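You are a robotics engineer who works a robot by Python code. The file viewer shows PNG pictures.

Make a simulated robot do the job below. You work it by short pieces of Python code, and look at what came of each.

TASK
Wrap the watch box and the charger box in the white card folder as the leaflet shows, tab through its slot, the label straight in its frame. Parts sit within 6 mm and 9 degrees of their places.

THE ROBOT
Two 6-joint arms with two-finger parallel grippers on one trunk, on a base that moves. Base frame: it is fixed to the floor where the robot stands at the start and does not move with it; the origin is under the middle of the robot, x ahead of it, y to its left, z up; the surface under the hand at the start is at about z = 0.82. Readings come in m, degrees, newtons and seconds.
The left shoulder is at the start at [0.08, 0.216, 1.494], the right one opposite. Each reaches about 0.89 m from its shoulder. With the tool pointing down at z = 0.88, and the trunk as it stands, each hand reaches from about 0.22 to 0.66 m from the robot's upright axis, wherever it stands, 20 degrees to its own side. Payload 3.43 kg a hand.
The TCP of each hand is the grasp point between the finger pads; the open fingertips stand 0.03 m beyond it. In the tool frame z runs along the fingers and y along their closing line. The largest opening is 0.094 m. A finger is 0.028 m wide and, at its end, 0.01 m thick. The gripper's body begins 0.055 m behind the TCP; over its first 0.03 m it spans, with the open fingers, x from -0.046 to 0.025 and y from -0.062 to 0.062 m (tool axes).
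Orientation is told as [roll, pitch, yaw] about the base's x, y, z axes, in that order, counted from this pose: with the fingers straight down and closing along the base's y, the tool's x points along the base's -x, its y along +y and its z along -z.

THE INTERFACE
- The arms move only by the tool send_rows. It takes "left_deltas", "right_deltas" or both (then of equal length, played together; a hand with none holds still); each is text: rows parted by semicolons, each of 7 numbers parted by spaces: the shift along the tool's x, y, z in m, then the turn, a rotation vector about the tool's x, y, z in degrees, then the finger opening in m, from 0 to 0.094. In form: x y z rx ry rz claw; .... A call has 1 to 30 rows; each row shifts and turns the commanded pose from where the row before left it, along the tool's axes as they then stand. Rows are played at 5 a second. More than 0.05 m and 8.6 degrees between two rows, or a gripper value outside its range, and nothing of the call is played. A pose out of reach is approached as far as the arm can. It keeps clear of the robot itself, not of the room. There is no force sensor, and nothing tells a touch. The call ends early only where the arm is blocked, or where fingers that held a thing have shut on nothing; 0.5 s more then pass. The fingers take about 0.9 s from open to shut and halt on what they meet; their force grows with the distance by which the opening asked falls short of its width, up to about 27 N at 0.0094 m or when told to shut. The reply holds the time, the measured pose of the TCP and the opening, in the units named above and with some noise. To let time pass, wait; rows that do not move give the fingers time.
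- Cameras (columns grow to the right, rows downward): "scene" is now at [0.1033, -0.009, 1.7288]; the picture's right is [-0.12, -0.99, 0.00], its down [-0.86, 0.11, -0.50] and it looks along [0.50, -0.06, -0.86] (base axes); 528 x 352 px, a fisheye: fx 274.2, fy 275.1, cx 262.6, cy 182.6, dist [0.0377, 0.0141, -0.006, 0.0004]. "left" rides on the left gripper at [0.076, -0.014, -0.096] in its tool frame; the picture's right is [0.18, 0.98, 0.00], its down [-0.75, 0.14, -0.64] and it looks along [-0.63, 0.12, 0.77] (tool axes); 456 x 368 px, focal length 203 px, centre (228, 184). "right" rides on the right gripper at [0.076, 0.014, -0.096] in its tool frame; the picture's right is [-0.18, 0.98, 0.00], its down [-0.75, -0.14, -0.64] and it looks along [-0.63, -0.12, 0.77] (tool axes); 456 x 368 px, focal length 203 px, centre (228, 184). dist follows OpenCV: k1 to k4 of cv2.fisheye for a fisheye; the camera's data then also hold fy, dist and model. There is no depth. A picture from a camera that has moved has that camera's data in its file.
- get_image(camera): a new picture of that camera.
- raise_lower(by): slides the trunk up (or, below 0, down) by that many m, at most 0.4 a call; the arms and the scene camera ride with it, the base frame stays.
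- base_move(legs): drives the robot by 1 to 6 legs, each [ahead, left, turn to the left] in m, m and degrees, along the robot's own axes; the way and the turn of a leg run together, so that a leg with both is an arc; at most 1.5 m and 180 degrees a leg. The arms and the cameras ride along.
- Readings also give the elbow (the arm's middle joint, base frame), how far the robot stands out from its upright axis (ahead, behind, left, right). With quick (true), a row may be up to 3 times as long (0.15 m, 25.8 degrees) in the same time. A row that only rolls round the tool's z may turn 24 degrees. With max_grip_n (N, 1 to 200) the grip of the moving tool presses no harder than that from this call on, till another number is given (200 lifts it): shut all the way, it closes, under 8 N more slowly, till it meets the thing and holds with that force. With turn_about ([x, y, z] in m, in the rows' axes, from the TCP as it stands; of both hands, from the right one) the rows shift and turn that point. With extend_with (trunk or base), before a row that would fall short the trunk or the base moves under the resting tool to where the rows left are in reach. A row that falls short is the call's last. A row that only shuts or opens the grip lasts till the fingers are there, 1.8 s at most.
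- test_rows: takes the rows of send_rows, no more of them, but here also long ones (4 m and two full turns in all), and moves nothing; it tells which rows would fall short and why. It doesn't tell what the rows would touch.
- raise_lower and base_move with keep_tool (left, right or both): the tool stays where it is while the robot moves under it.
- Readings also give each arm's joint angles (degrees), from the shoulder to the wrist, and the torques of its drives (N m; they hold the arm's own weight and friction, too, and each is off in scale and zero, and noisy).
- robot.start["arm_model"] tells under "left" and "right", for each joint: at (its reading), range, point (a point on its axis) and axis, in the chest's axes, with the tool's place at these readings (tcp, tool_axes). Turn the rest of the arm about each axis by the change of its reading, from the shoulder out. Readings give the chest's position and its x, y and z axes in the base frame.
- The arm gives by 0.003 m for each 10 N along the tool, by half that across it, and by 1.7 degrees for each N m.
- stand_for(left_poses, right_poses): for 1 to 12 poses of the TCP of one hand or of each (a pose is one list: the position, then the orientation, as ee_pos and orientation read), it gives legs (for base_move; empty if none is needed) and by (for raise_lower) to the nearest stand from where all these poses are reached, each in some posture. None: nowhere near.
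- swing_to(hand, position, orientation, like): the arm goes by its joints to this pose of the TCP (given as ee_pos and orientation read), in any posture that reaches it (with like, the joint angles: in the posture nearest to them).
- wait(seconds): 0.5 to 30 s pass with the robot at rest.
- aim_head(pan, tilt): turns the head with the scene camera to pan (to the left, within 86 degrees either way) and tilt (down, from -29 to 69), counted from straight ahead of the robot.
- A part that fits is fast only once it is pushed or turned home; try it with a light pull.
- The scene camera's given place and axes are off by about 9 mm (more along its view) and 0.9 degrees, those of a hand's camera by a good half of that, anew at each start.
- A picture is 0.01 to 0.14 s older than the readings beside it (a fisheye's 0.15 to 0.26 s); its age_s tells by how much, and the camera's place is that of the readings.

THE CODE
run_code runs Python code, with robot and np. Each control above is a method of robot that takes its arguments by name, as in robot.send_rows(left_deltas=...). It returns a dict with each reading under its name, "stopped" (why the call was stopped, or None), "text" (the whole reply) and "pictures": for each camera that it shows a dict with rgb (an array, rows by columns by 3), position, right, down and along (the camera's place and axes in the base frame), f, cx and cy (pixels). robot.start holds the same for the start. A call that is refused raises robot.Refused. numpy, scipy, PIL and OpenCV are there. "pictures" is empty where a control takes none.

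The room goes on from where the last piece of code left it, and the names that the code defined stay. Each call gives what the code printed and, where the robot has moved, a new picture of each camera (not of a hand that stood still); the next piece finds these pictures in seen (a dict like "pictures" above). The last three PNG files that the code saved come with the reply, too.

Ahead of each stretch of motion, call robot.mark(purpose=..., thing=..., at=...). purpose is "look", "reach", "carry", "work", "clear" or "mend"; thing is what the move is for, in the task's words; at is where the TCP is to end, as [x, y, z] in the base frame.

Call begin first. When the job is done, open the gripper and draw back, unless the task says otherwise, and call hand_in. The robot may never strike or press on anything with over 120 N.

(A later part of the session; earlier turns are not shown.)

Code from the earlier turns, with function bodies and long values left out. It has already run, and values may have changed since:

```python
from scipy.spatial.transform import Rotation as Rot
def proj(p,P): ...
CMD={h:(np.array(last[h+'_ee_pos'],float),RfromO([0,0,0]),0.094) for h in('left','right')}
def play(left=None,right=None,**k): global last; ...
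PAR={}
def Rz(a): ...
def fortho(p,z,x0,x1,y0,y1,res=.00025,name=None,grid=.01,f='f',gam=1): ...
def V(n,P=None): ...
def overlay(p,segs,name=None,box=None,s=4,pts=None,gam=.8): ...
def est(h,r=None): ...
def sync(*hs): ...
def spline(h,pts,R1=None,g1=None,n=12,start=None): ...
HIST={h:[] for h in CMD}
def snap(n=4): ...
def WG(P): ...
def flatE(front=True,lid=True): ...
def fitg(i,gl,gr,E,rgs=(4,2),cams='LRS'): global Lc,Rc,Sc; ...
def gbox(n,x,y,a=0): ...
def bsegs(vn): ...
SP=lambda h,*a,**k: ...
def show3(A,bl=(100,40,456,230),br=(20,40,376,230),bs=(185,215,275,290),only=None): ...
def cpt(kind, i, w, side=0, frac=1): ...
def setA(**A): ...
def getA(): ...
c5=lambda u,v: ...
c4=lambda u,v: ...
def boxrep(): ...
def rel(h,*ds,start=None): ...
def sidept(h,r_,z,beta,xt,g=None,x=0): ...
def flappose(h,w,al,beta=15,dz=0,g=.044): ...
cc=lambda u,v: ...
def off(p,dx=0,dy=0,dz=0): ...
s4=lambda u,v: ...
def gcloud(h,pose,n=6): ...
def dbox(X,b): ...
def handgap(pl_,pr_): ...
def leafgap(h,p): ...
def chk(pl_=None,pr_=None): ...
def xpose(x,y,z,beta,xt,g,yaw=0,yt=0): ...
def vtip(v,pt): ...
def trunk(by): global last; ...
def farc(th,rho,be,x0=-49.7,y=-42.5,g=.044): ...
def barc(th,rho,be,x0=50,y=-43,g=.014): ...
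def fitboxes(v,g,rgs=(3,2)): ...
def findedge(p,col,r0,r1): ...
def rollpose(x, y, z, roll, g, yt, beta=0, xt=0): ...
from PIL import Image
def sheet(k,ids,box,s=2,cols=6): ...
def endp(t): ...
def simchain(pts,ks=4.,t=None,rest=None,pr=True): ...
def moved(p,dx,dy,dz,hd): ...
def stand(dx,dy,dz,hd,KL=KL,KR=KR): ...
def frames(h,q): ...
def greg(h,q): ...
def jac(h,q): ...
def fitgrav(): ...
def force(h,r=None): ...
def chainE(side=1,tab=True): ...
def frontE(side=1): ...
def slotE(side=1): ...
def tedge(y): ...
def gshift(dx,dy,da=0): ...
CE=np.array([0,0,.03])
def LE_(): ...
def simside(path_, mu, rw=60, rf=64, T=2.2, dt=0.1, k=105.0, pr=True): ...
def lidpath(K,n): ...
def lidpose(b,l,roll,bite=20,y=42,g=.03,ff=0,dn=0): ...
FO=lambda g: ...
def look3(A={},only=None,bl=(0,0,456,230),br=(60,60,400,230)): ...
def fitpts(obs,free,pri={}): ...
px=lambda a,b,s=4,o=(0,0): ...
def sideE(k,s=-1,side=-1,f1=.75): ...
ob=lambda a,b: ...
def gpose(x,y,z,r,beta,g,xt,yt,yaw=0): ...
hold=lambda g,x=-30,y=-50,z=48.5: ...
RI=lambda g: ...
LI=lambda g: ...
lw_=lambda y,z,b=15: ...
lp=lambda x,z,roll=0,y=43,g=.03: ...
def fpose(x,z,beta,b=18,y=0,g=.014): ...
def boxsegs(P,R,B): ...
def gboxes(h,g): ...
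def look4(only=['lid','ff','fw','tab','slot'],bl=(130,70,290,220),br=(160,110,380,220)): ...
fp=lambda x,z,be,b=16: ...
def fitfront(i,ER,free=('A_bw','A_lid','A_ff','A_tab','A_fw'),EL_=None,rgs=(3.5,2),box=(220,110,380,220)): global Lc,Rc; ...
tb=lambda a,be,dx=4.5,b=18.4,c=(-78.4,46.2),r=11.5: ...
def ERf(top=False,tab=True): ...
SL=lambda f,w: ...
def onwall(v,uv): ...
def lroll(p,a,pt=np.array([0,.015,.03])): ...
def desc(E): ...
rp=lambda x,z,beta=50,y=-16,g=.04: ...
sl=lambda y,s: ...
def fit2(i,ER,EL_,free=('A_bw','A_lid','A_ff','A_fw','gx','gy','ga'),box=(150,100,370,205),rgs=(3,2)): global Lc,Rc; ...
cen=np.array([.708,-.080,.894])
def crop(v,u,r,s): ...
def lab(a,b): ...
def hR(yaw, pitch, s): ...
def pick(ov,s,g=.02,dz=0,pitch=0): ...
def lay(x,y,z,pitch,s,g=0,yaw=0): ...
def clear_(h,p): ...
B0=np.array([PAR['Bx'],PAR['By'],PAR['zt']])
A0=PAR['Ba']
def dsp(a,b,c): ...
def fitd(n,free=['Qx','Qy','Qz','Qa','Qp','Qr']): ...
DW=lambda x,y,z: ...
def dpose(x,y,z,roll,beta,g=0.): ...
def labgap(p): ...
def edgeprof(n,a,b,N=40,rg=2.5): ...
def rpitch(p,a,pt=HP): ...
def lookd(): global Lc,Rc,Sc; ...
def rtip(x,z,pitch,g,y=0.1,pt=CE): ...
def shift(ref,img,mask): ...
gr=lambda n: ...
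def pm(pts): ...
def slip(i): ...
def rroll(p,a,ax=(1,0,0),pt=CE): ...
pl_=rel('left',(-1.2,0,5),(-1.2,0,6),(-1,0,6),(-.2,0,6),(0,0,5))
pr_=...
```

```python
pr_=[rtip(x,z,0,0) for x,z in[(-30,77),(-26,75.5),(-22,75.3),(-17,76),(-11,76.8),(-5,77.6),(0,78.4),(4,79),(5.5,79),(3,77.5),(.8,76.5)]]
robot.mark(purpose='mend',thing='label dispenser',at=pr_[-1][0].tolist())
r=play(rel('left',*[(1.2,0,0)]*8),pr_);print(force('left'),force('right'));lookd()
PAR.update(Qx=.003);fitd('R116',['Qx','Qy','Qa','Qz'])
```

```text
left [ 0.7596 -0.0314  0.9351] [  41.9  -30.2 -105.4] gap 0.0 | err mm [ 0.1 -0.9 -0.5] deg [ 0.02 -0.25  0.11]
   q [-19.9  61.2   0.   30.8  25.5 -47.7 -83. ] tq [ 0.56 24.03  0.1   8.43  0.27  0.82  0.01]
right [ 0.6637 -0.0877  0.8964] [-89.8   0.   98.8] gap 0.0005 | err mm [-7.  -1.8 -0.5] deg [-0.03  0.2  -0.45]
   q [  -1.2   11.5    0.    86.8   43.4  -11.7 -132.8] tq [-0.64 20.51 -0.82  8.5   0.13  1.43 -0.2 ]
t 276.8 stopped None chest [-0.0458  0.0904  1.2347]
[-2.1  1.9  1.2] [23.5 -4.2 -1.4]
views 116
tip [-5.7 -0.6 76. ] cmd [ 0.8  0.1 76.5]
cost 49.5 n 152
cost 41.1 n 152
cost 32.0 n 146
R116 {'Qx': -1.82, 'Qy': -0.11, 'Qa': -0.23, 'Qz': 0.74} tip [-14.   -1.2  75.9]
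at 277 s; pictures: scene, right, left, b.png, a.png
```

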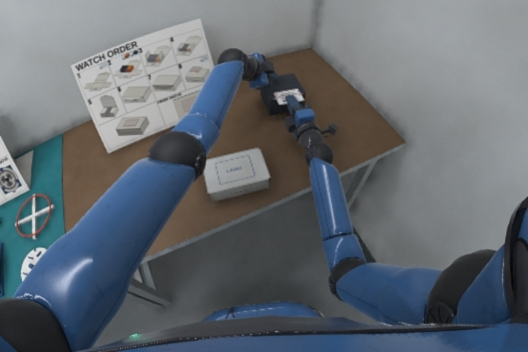

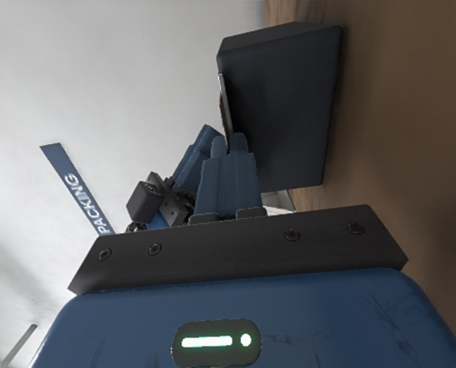

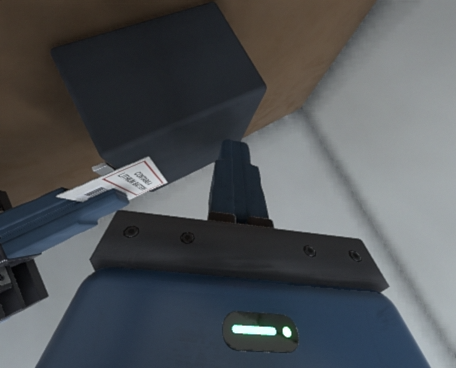

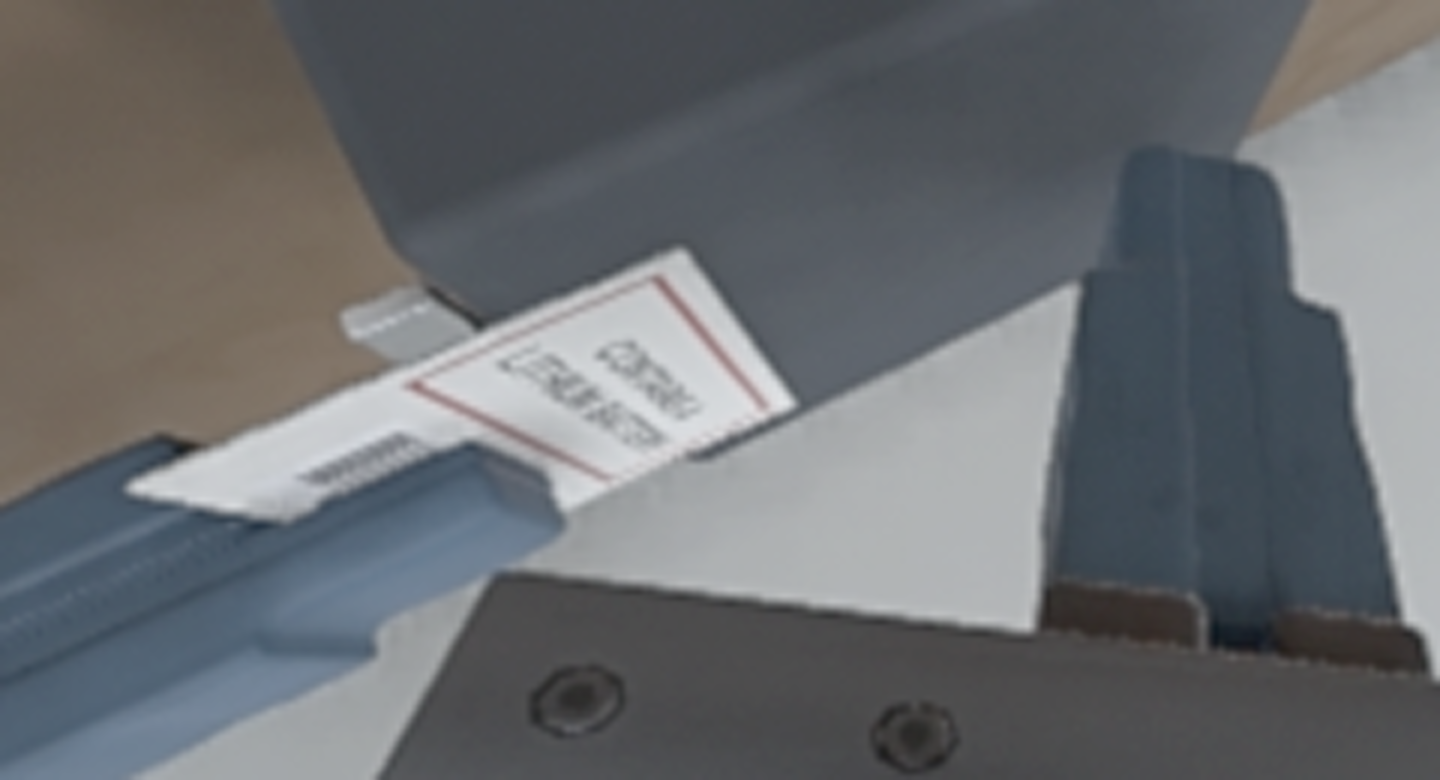

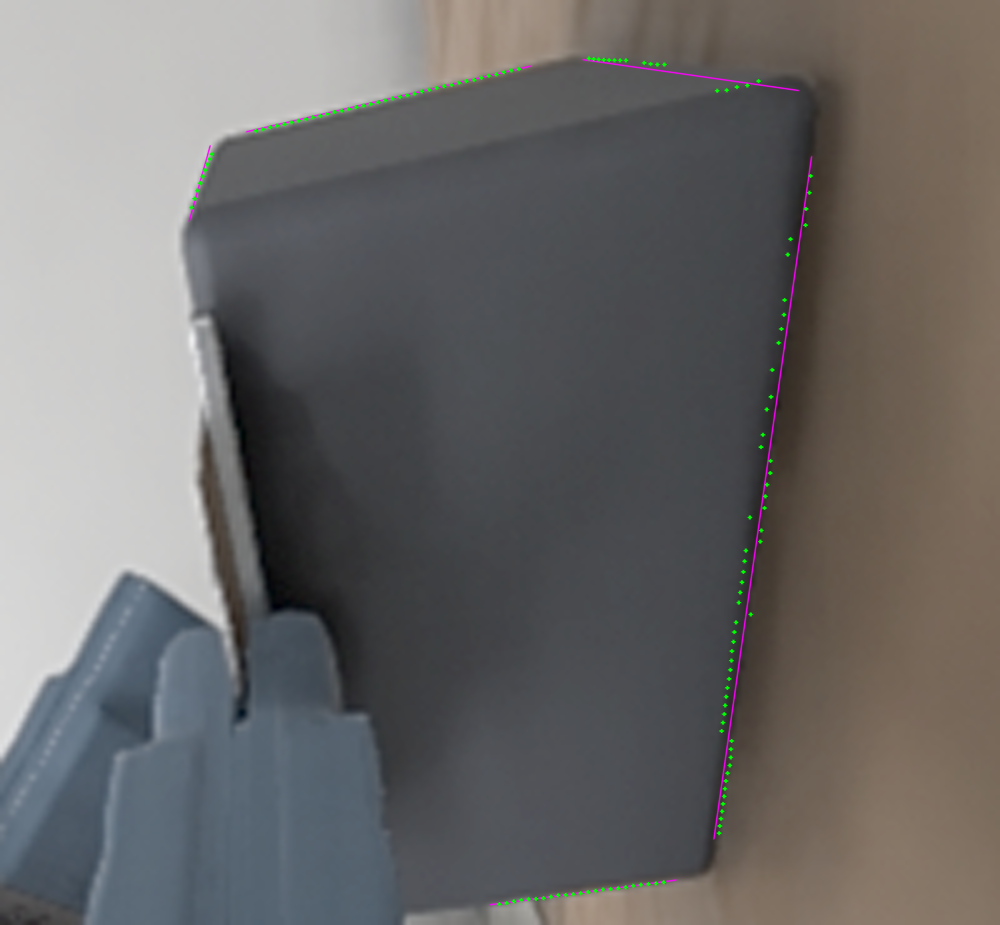

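```python
pr_=[rtip(x,z,0,0) for x,z in[(-2,77),(-5,78.5),(-7,80),(-7.7,80.7)]]
robot.mark(purpose='work',thing='label',at=pr_[-1][0].tolist())
r=play(None,pr_);print(force('right'))
for k in range(6):
    if force('right')[2]<.5: break
    last=robot.wait(seconds=4);print(last['time'],force('right'),last['right_ee_pos'])
lookd()
```

```text
right [ 0.6633 -0.0877  0.8959] [-89.2   0.1  98.9] gap 0.0005 | err mm [ 1.  -0.5 -5.2] deg [-0.22  0.77 -0.35]
   q [  -1.2   10.9    0.    88.2   39.5  -12.6 -129. ] tq [ 1.55 20.97 -0.75 14.14  0.43  3.11 -0.18]
t 277.9 stopped None chest [-0.0424  0.0906  1.2341]
[ 5.2 -5.1  8.2]
281.9 [ 6.9 -5.4  9.3] [0.6633, -0.088, 0.8966]
285.9 [ 8.5 -5.8  8.3] [0.6636, -0.0876, 0.8959]
289.9 [ 5.6 -6.   8.8] [0.6635, -0.0878, 0.8961]
293.9 [ 6.7 -4.8  9. ] [0.6635, -0.0879, 0.896]
297.9 [ 8.9 -4.6  8.2] [0.6634, -0.088, 0.8961]
301.9 [ 8.  -5.5  8.4] [0.6633, -0.088, 0.8962]
views 117
tip [-6.9 -0.8 76.4] cmd [-7.7  0.1 80.7]
at 302 s; pictures: scene, left, a.png, b.png
```

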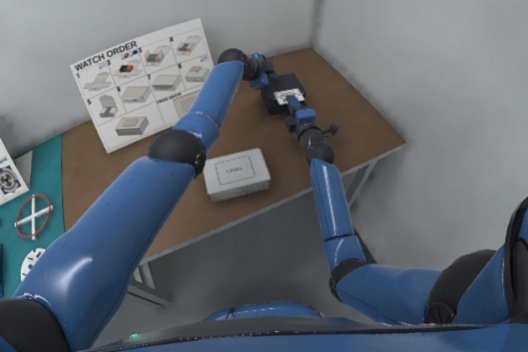

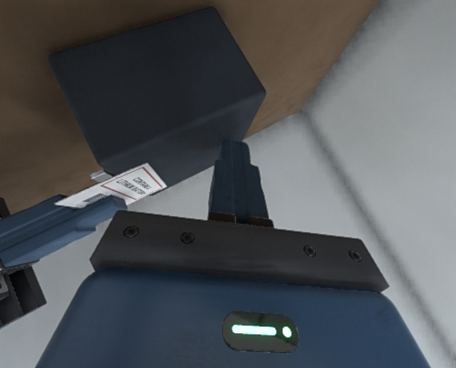

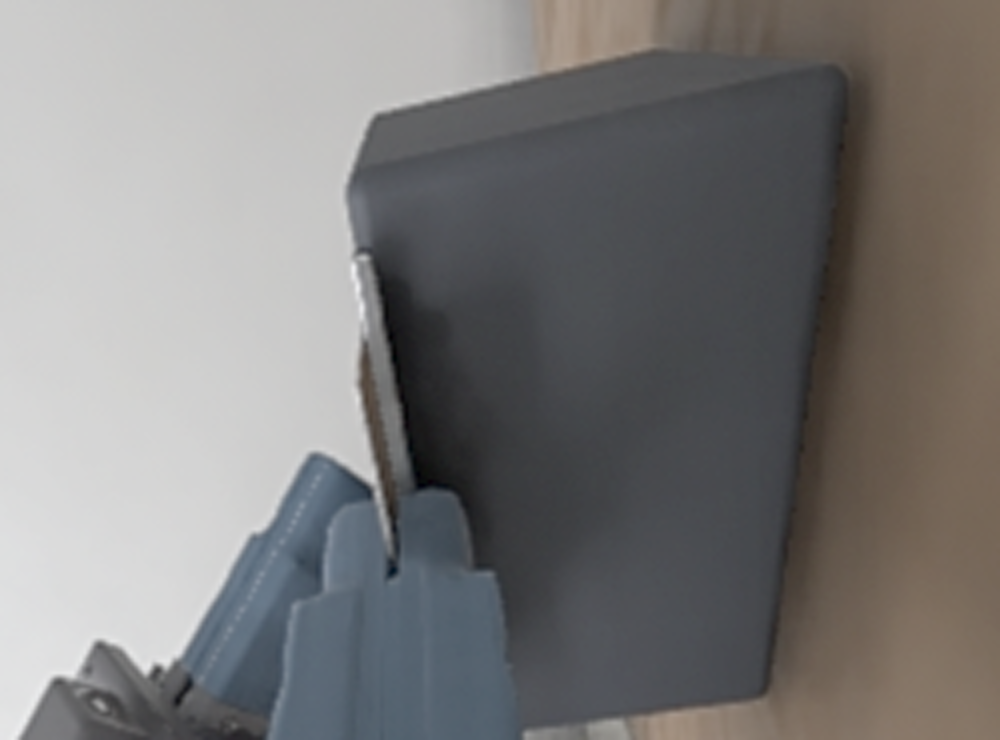

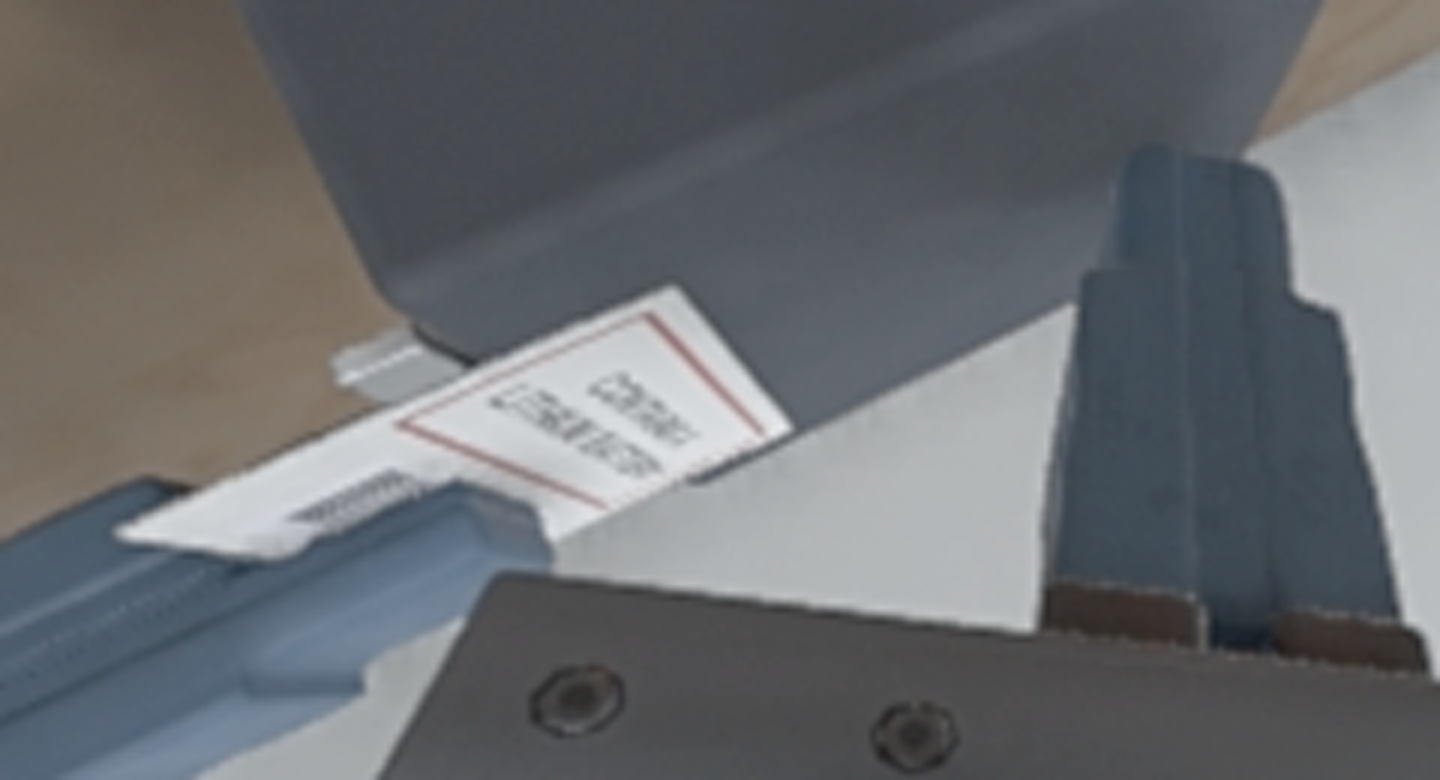

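```python
PAR['hx'],PAR['hy']=DW(-4,0,0)[:2];PAR['ha']=A0
ims=[np.array(fortho(V(n),.076,-.04,.035,-.055,.055,.00016,None,.01,'h',.7)) for n in('R109','L109')]
Image.fromarray(np.hstack(ims)).save('a.png');overlay(V('R109'),[],'b.png',(170,80,260,170),11,gam=.8);
```

```text
at 302 s; pictures: a.png, b.png
```

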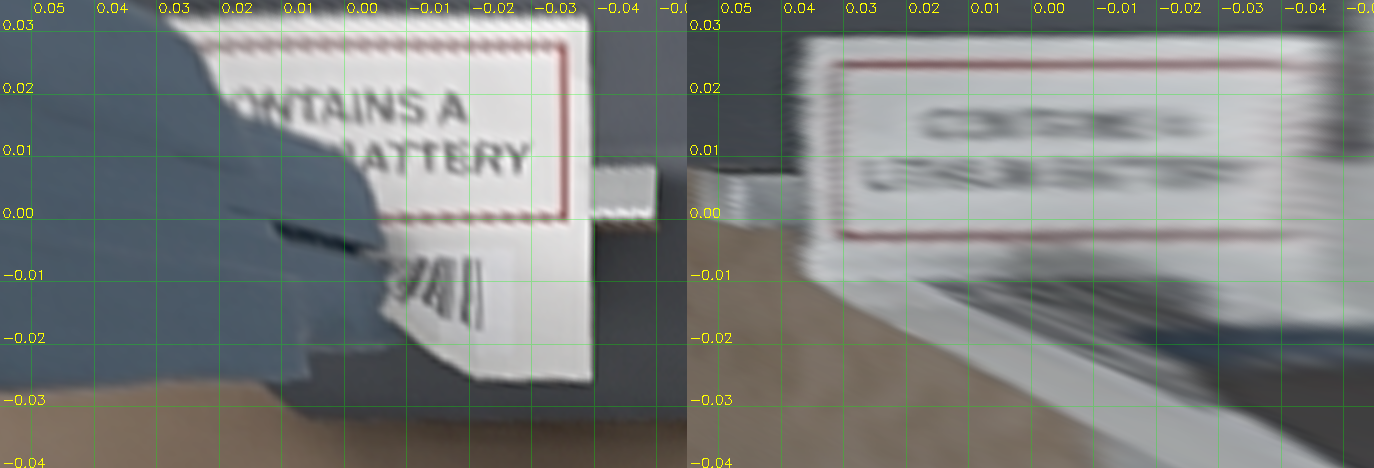

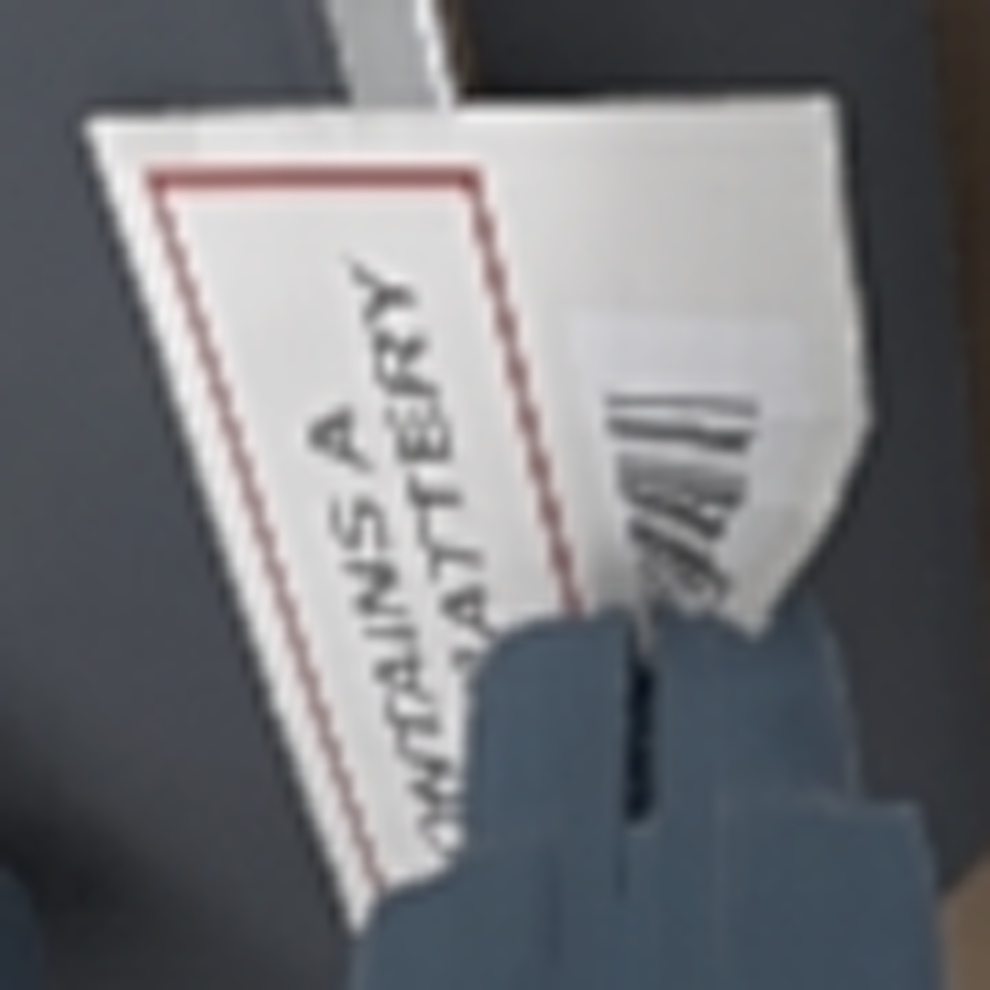

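```python
DW=lambda x,y,z:B0+Rz(A0)@np.array([x-8,y,z])/1000
pr_=[rtip(-7.5,77.5,0,0),rtip(-7,75.5,0,.014),rtip(-7,75,0,.014),rtip(-7,75,0,.014),rtip(-8,74.5,0,.014,y=-5),rtip(-9,74,0,.014,y=-13),rtip(-9,73.5,0,.014,y=-22),rtip(-9,73.3,0,.014,y=-28),rtip(-9,73.3,0,.014,y=-30)]
pl_=[CMD['left']]*3+rel('left',(-3,-3,-3),(-2,-3,-3),(.5,0,-4),(1,0,-4),(1,0,-4),(.5,0,-3))
robot.mark(purpose='mend',thing='label',at=pr_[-1][0].tolist())
r=play(pl_,pr_);print(force('left'),force('right'));lookd();fitd('R118',['Qx','Qy','Qa','Qz'])
```

```text
left [ 0.7582 -0.0367  0.9256] [  42.4  -30.6 -105.7] gap 0.0 | err mm [-0.2  0.1 11. ] deg [-0.48 -0.56  0.06]
   q [-20.4  63.2   0.   24.3  27.7 -43.1 -85.6] tq [ 2.27 13.74  0.3   1.36 -1.15  0.19 -0.08]
right [ 0.6616 -0.1161  0.8966] [-90.    0.2  99. ] gap 0.0144 | err mm [-5.2  0.9  2.9] deg [-0.2  -0.03 -0.25]
   q [   2.8   11.6    0.    86.4   56.5  -14.4 -145.8] tq [ 0.53 14.97 -0.94  8.3   0.24  0.81 -0.06]
t 304.8 stopped None chest [-0.0495  0.0914  1.2349]
[  8.7  -3.2 -17.1] [12.4 -3.1 -4.8]
views 118
tip [-13.8 -28.7  77. ] cmd [ -9.  -30.   73.3]
cost 14.9 n 154
cost 12.1 n 151
cost 12.0 n 151
R118 {'Qx': -3.84, 'Qy': -2.36, 'Qa': 1.57, 'Qz': 0.14} tip [-21.  -29.4  77.3]
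at 305 s; pictures: scene, right, left, b.png, a.png
```

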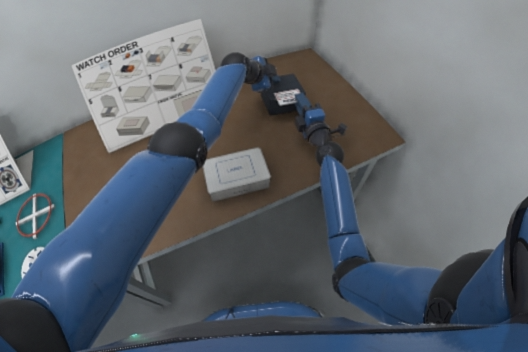

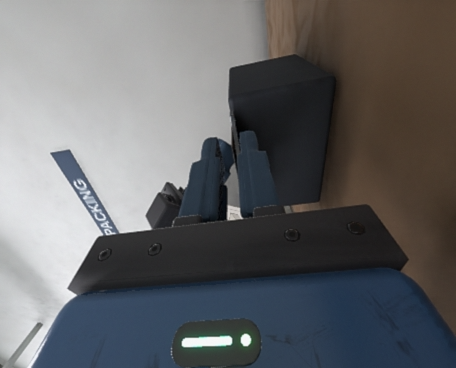

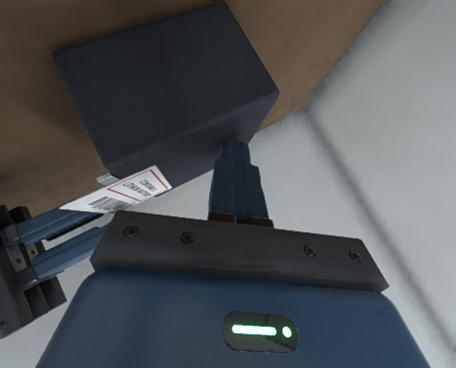

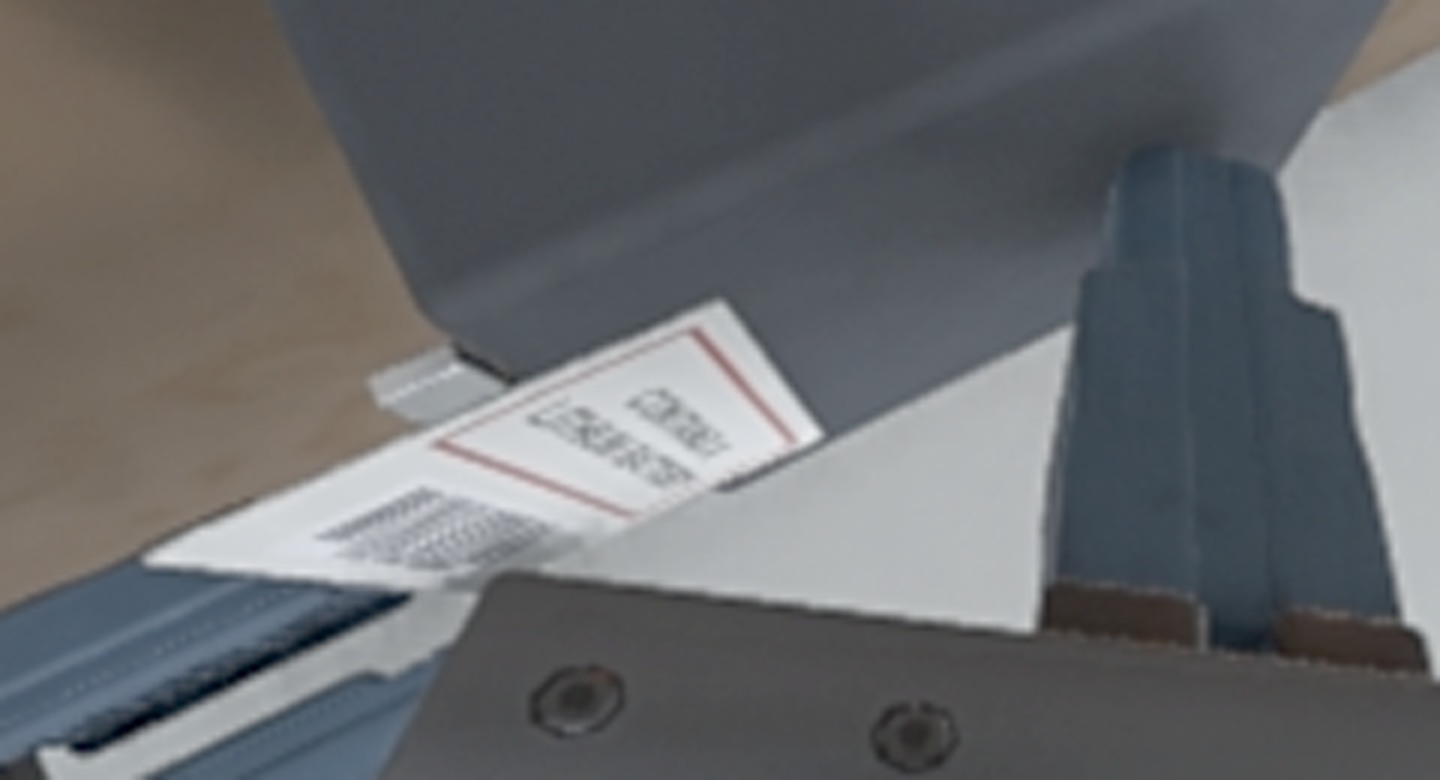

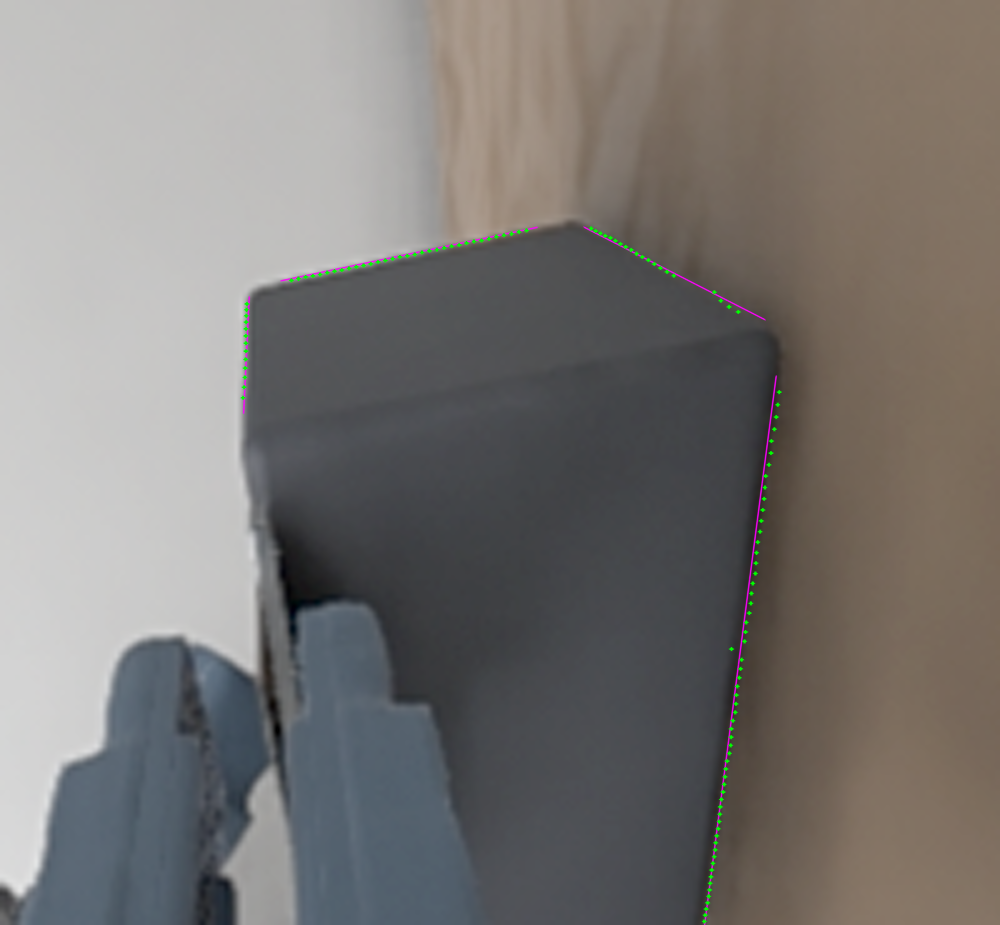

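```python
sync('right');HP=np.array([0,0,.0345]);Y=-30
pr_=[rtip(-14.5,75.5,0,.014,y=Y),rtip(-14.5,75.5,0,0,y=Y)]+[rtip(x,z,a,0,pt=HP,y=Y) for x,z,a in[(-10.3,76.5,3),(-10.8,78,10),(-11.2,79,18),(-11.5,79.5,26),(-11.7,80,34),(-11.8,80,41),(-12,80,45)]]
robot.mark(purpose='work',thing='label',at=pr_[-1][0].tolist())
r=play(None,pr_);print(force('left'),force('right'));lookd()
```

```text
right [ 0.6706 -0.1159  0.9208] [-44.6   0.1  99.1] gap 0.0 | err mm [ 1.2  0.7 -4. ] deg [-0.16  0.38 -0.15]
   q [  1.3  28.6   0.   92.2   7.6 -77.1 -99.4] tq [ 0.76 25.74 -0.83 11.64  0.71  2.58  0.05]
t 307.6 stopped None chest [-0.048   0.0906  1.2346]
[  9.2  -5.7 -19.2] [ 4.5 -0.2 10.3]
views 119
tip [-13.7 -30.4  79.5] cmd [-15.2 -30.   83.2]
at 308 s; pictures: scene, right, a.png, b.png
```

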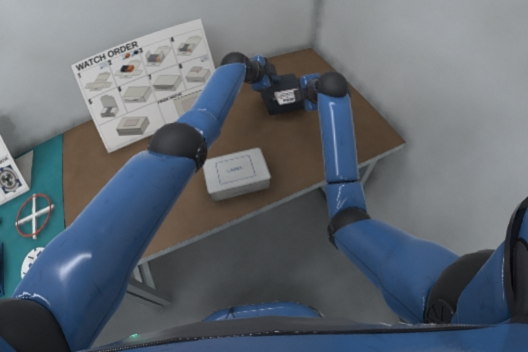

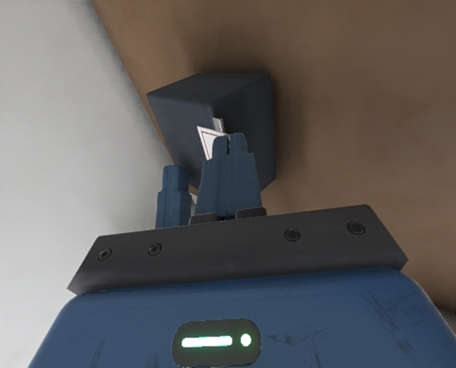

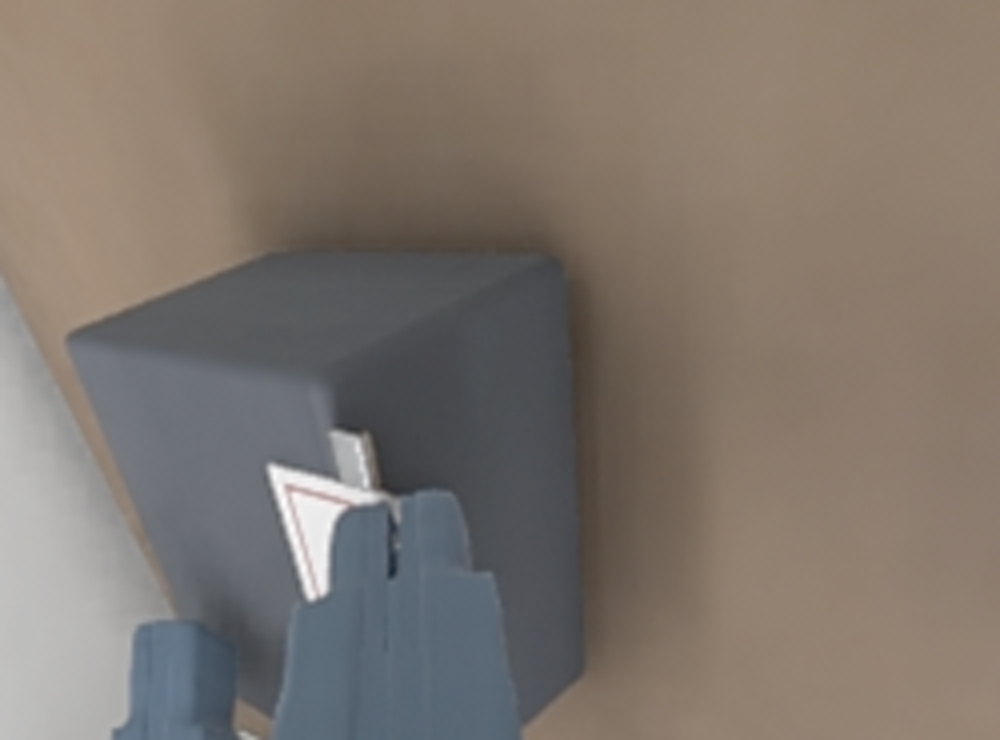

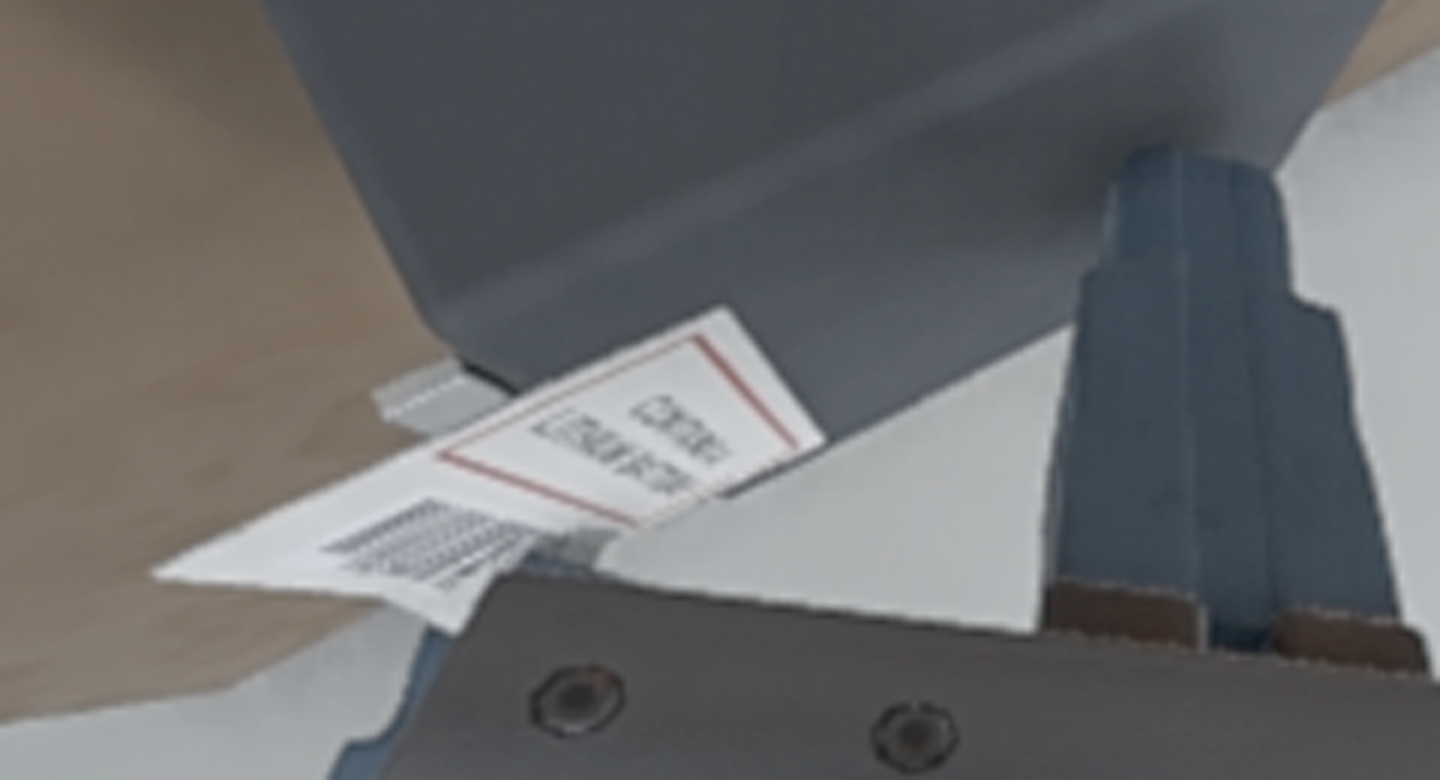

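```python
def about(p,c,a,ax=(1,0,0)):
    P,R,g=p;Q=Rot.from_rotvec(Rz(A0)@(np.array(ax)*np.radians(a))).as_matrix();return (c+Q@(P-c),Q@R,g)
b=CMD['right'];La=(*est('left')[:2],0)
pr_=[about(b,DW(0,-14,80),a) for a in(-1.5,-4,-7,-10,-12)]
print([handgap(La,p) for p in pr_])
robot.mark(purpose='work',thing='label',at=pr_[-1][0].tolist())
r=play(None,pr_);print(force('left'),force('right'));lookd()
```

```text
[58, 55, 51, 46, 44]
right [ 0.6695 -0.1105  0.9262] [-45.2  12.   99.2] gap 0.0 | err mm [ 1.   0.7 -1.4] deg [ 0.03 -0.19 -0.01]
   q [  -2.7   27.6    0.    94.    -3.6  -75.5 -102.3] tq [ 0.33 18.74 -0.6   7.15 -0.05  1.13 -0.06]
t 309.8 stopped None chest [-0.0483  0.0915  1.2357]
[  9.   -3.5 -17.3] [ 5.5 -1.   0.3]
views 120
tip [-13.8 -28.4  86. ] cmd [-15.2 -29.   86.4]
at 310 s; pictures: scene, right, a.png, b.png
```

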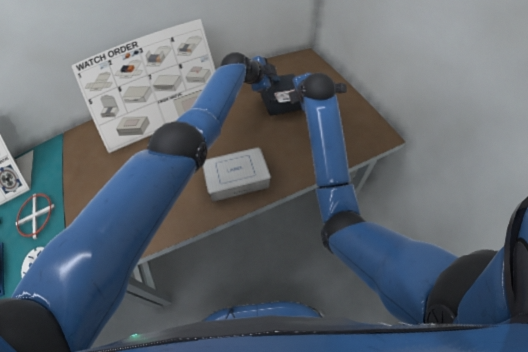

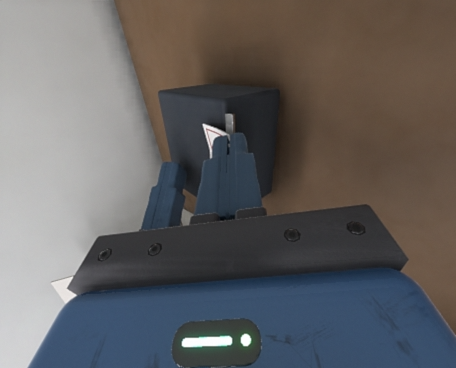

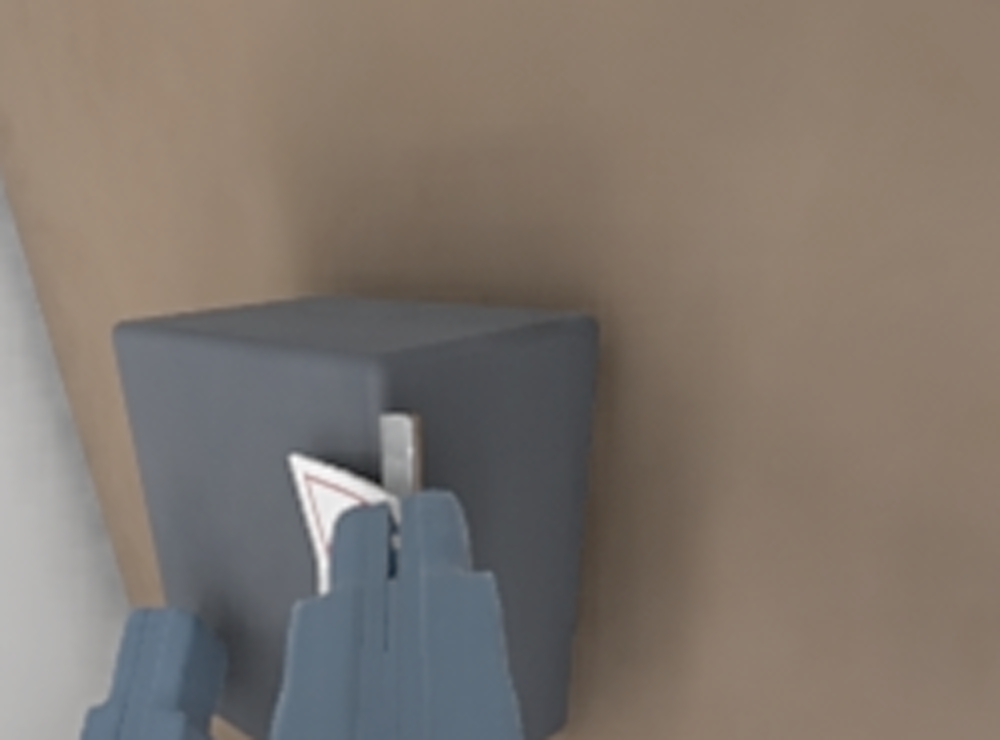

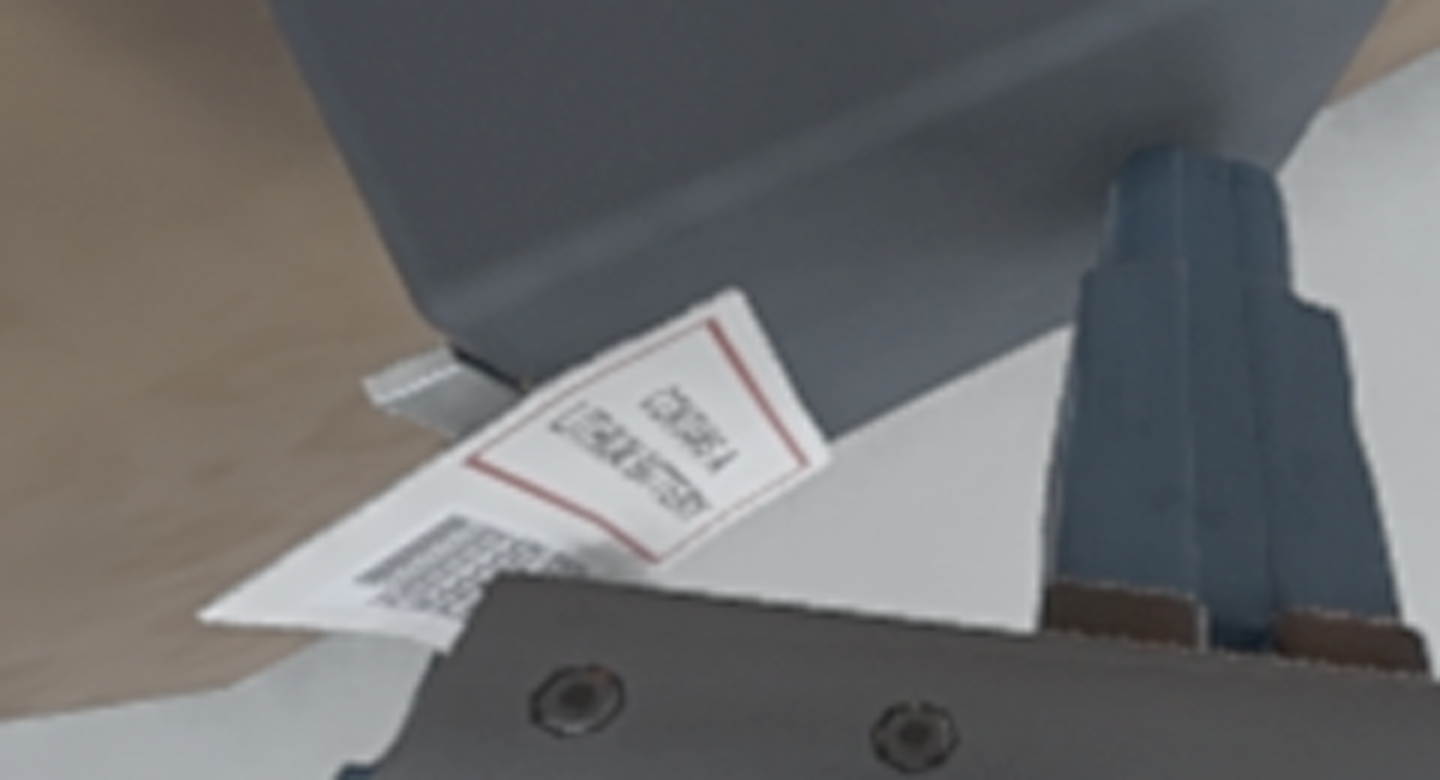

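```python
def rcorner(x,y,z,pitch,roll,g=0):
    R=Rot.from_rotvec(Rz(A0)@[np.radians(roll),0,0]).as_matrix()@hR(A0,pitch,-1);return (DW(x,y,z)-R@CE,R,g)
pr_=[rcorner(-15.2,-29,88.5,45,-12),rcorner(-15.2,-28.5,92,44,-12),rcorner(-15.5,-28,96,42,-11),rcorner(-16,-28,100,39,-10),rcorner(-17,-28,104,35,-8)]
print([handgap(La,p) for p in pr_])
robot.mark(purpose='carry',thing='label',at=lay(-14,-28,62,20,-1)[0].tolist())
r=play(None,pr_);print(force('left'),force('right'));lookd()
```

```text
[44, 46, 50, 56, 59]
right [ 0.6637 -0.1133  0.941 ] [-55.2   8.   99.4] gap 0.0 | err mm [ 0.1 -0.2 -0.5] deg [ 0.03 -0.2   0.18]
   q [  -0.3   22.9    0.    99.4    3.4  -67.1 -103.2] tq [ 0.41 17.99 -0.73  7.27  0.11  1.23 -0.06]
t 311.4 stopped None chest [-0.0482  0.0915  1.2357]
[  8.7  -3.  -16.9] [ 5.8 -1.2  0.9]
views 121
tip [-16.8 -28.3 104.2] cmd [-17. -28. 104.]
at 311 s; pictures: scene, right, a.png, b.png
```

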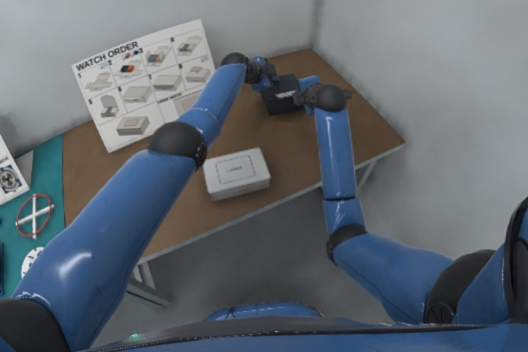

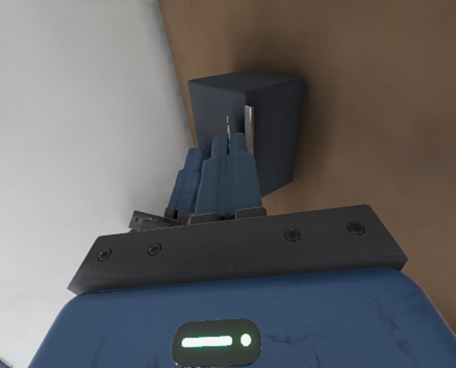

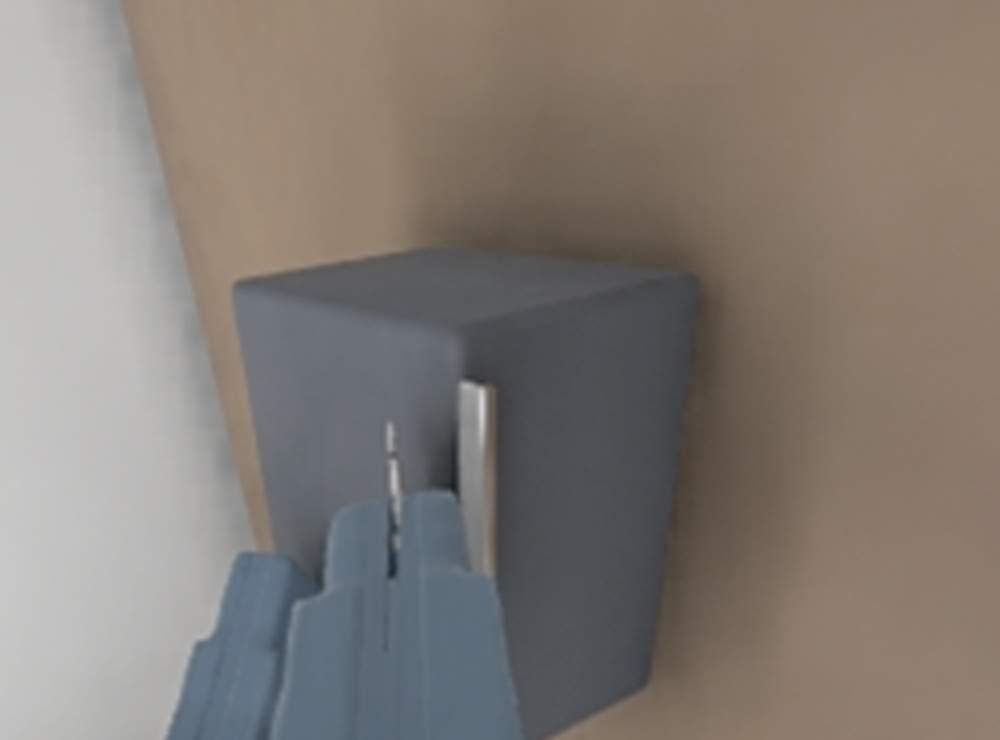

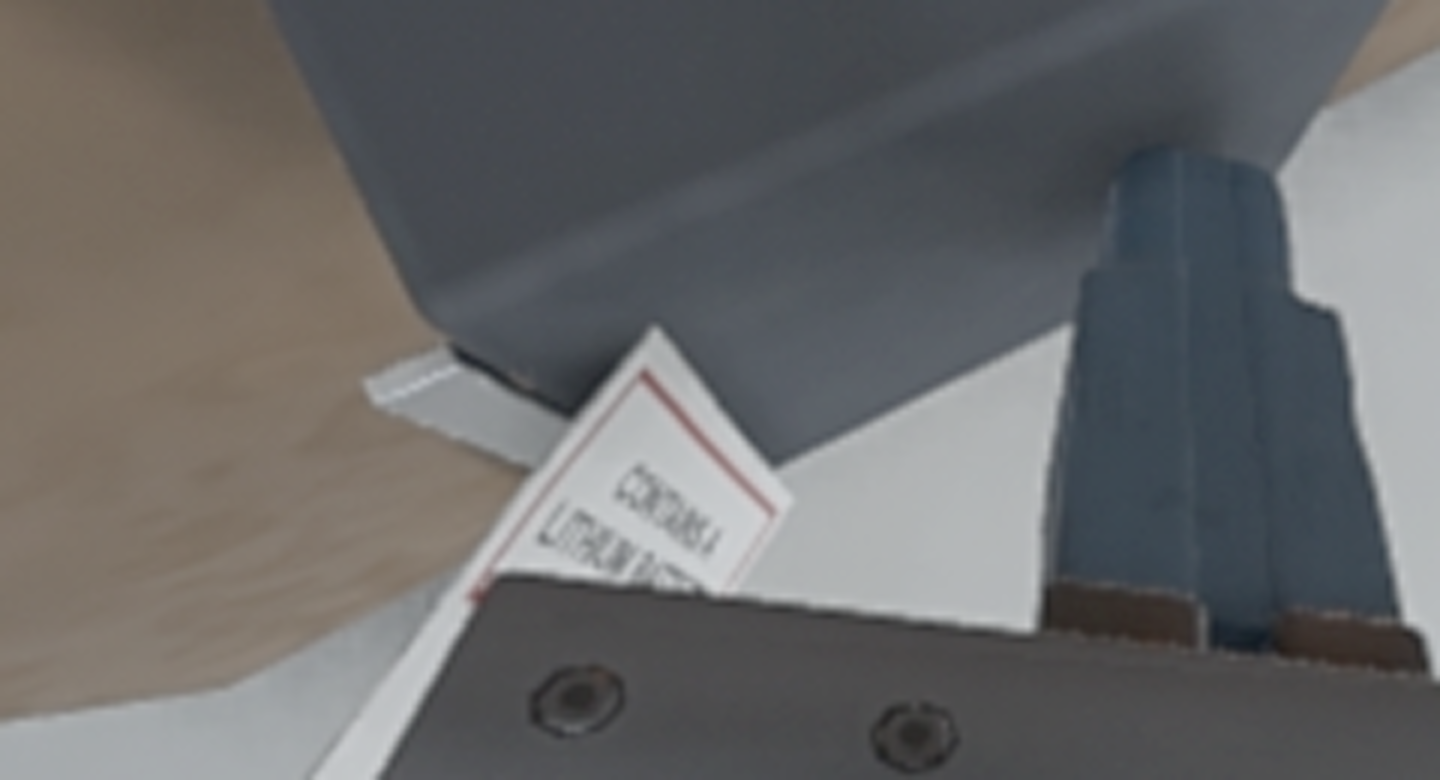

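```python
k=[rcorner(-35,-31,109,25,-4),rcorner(-80,-33,108,18,0)]
pr_=spline('right',[p[0] for p in k],k[-1][1],0,n=7)
pl_=[CMD['left']]*2+rel('left',(-1,0,5),(-1,0,6),(-1,1,7),(-3,3,8),(-5,7,8))
print([handgap(La,p) for p in pr_])
r=play(pl_,pr_);print(force('left'),force('right'))
Lc,Rc,Sc=snap();overlay(Lc,[],'a.png',None,3);u=proj(Sc,cen).astype(int);overlay(Sc,[],'c.png',(u[0]-90,u[1]-40,u[0]+70,u[1]+110),7);
```

```text
[61, 64, 68, 75, 82, 87, 91]
left [ 0.7456 -0.0272  0.9487] [  41.6  -30.4 -105.3] gap 0.0 | err mm [-0.3  0.4  0.1] deg [-0.1   0.05  0.06]
   q [-20.   55.4   0.   45.2  22.7 -55.7 -78.4] tq [ 0.61 23.83  0.46  8.12  0.28  0.95 -0.08]
right [ 0.598  -0.13    0.9394] [-72.   -0.1  99.1] gap 0.0 | err mm [-0.7  1.1  1.7] deg [ 0.1   0.02 -0.15]
   q [   5.2    6.5    0.   112.6   18.4  -49.1 -106.7] tq [ 0.19 13.23 -1.1   7.64  0.4   1.45 -0.14]
t 314.2 stopped None chest [-0.0436  0.0916  1.2341]
[-1.2  1.2  0.7] [ 5.5 -2.4  1.5]
views 122
at 314 s; pictures: scene, right, left, a.png, c.png
```

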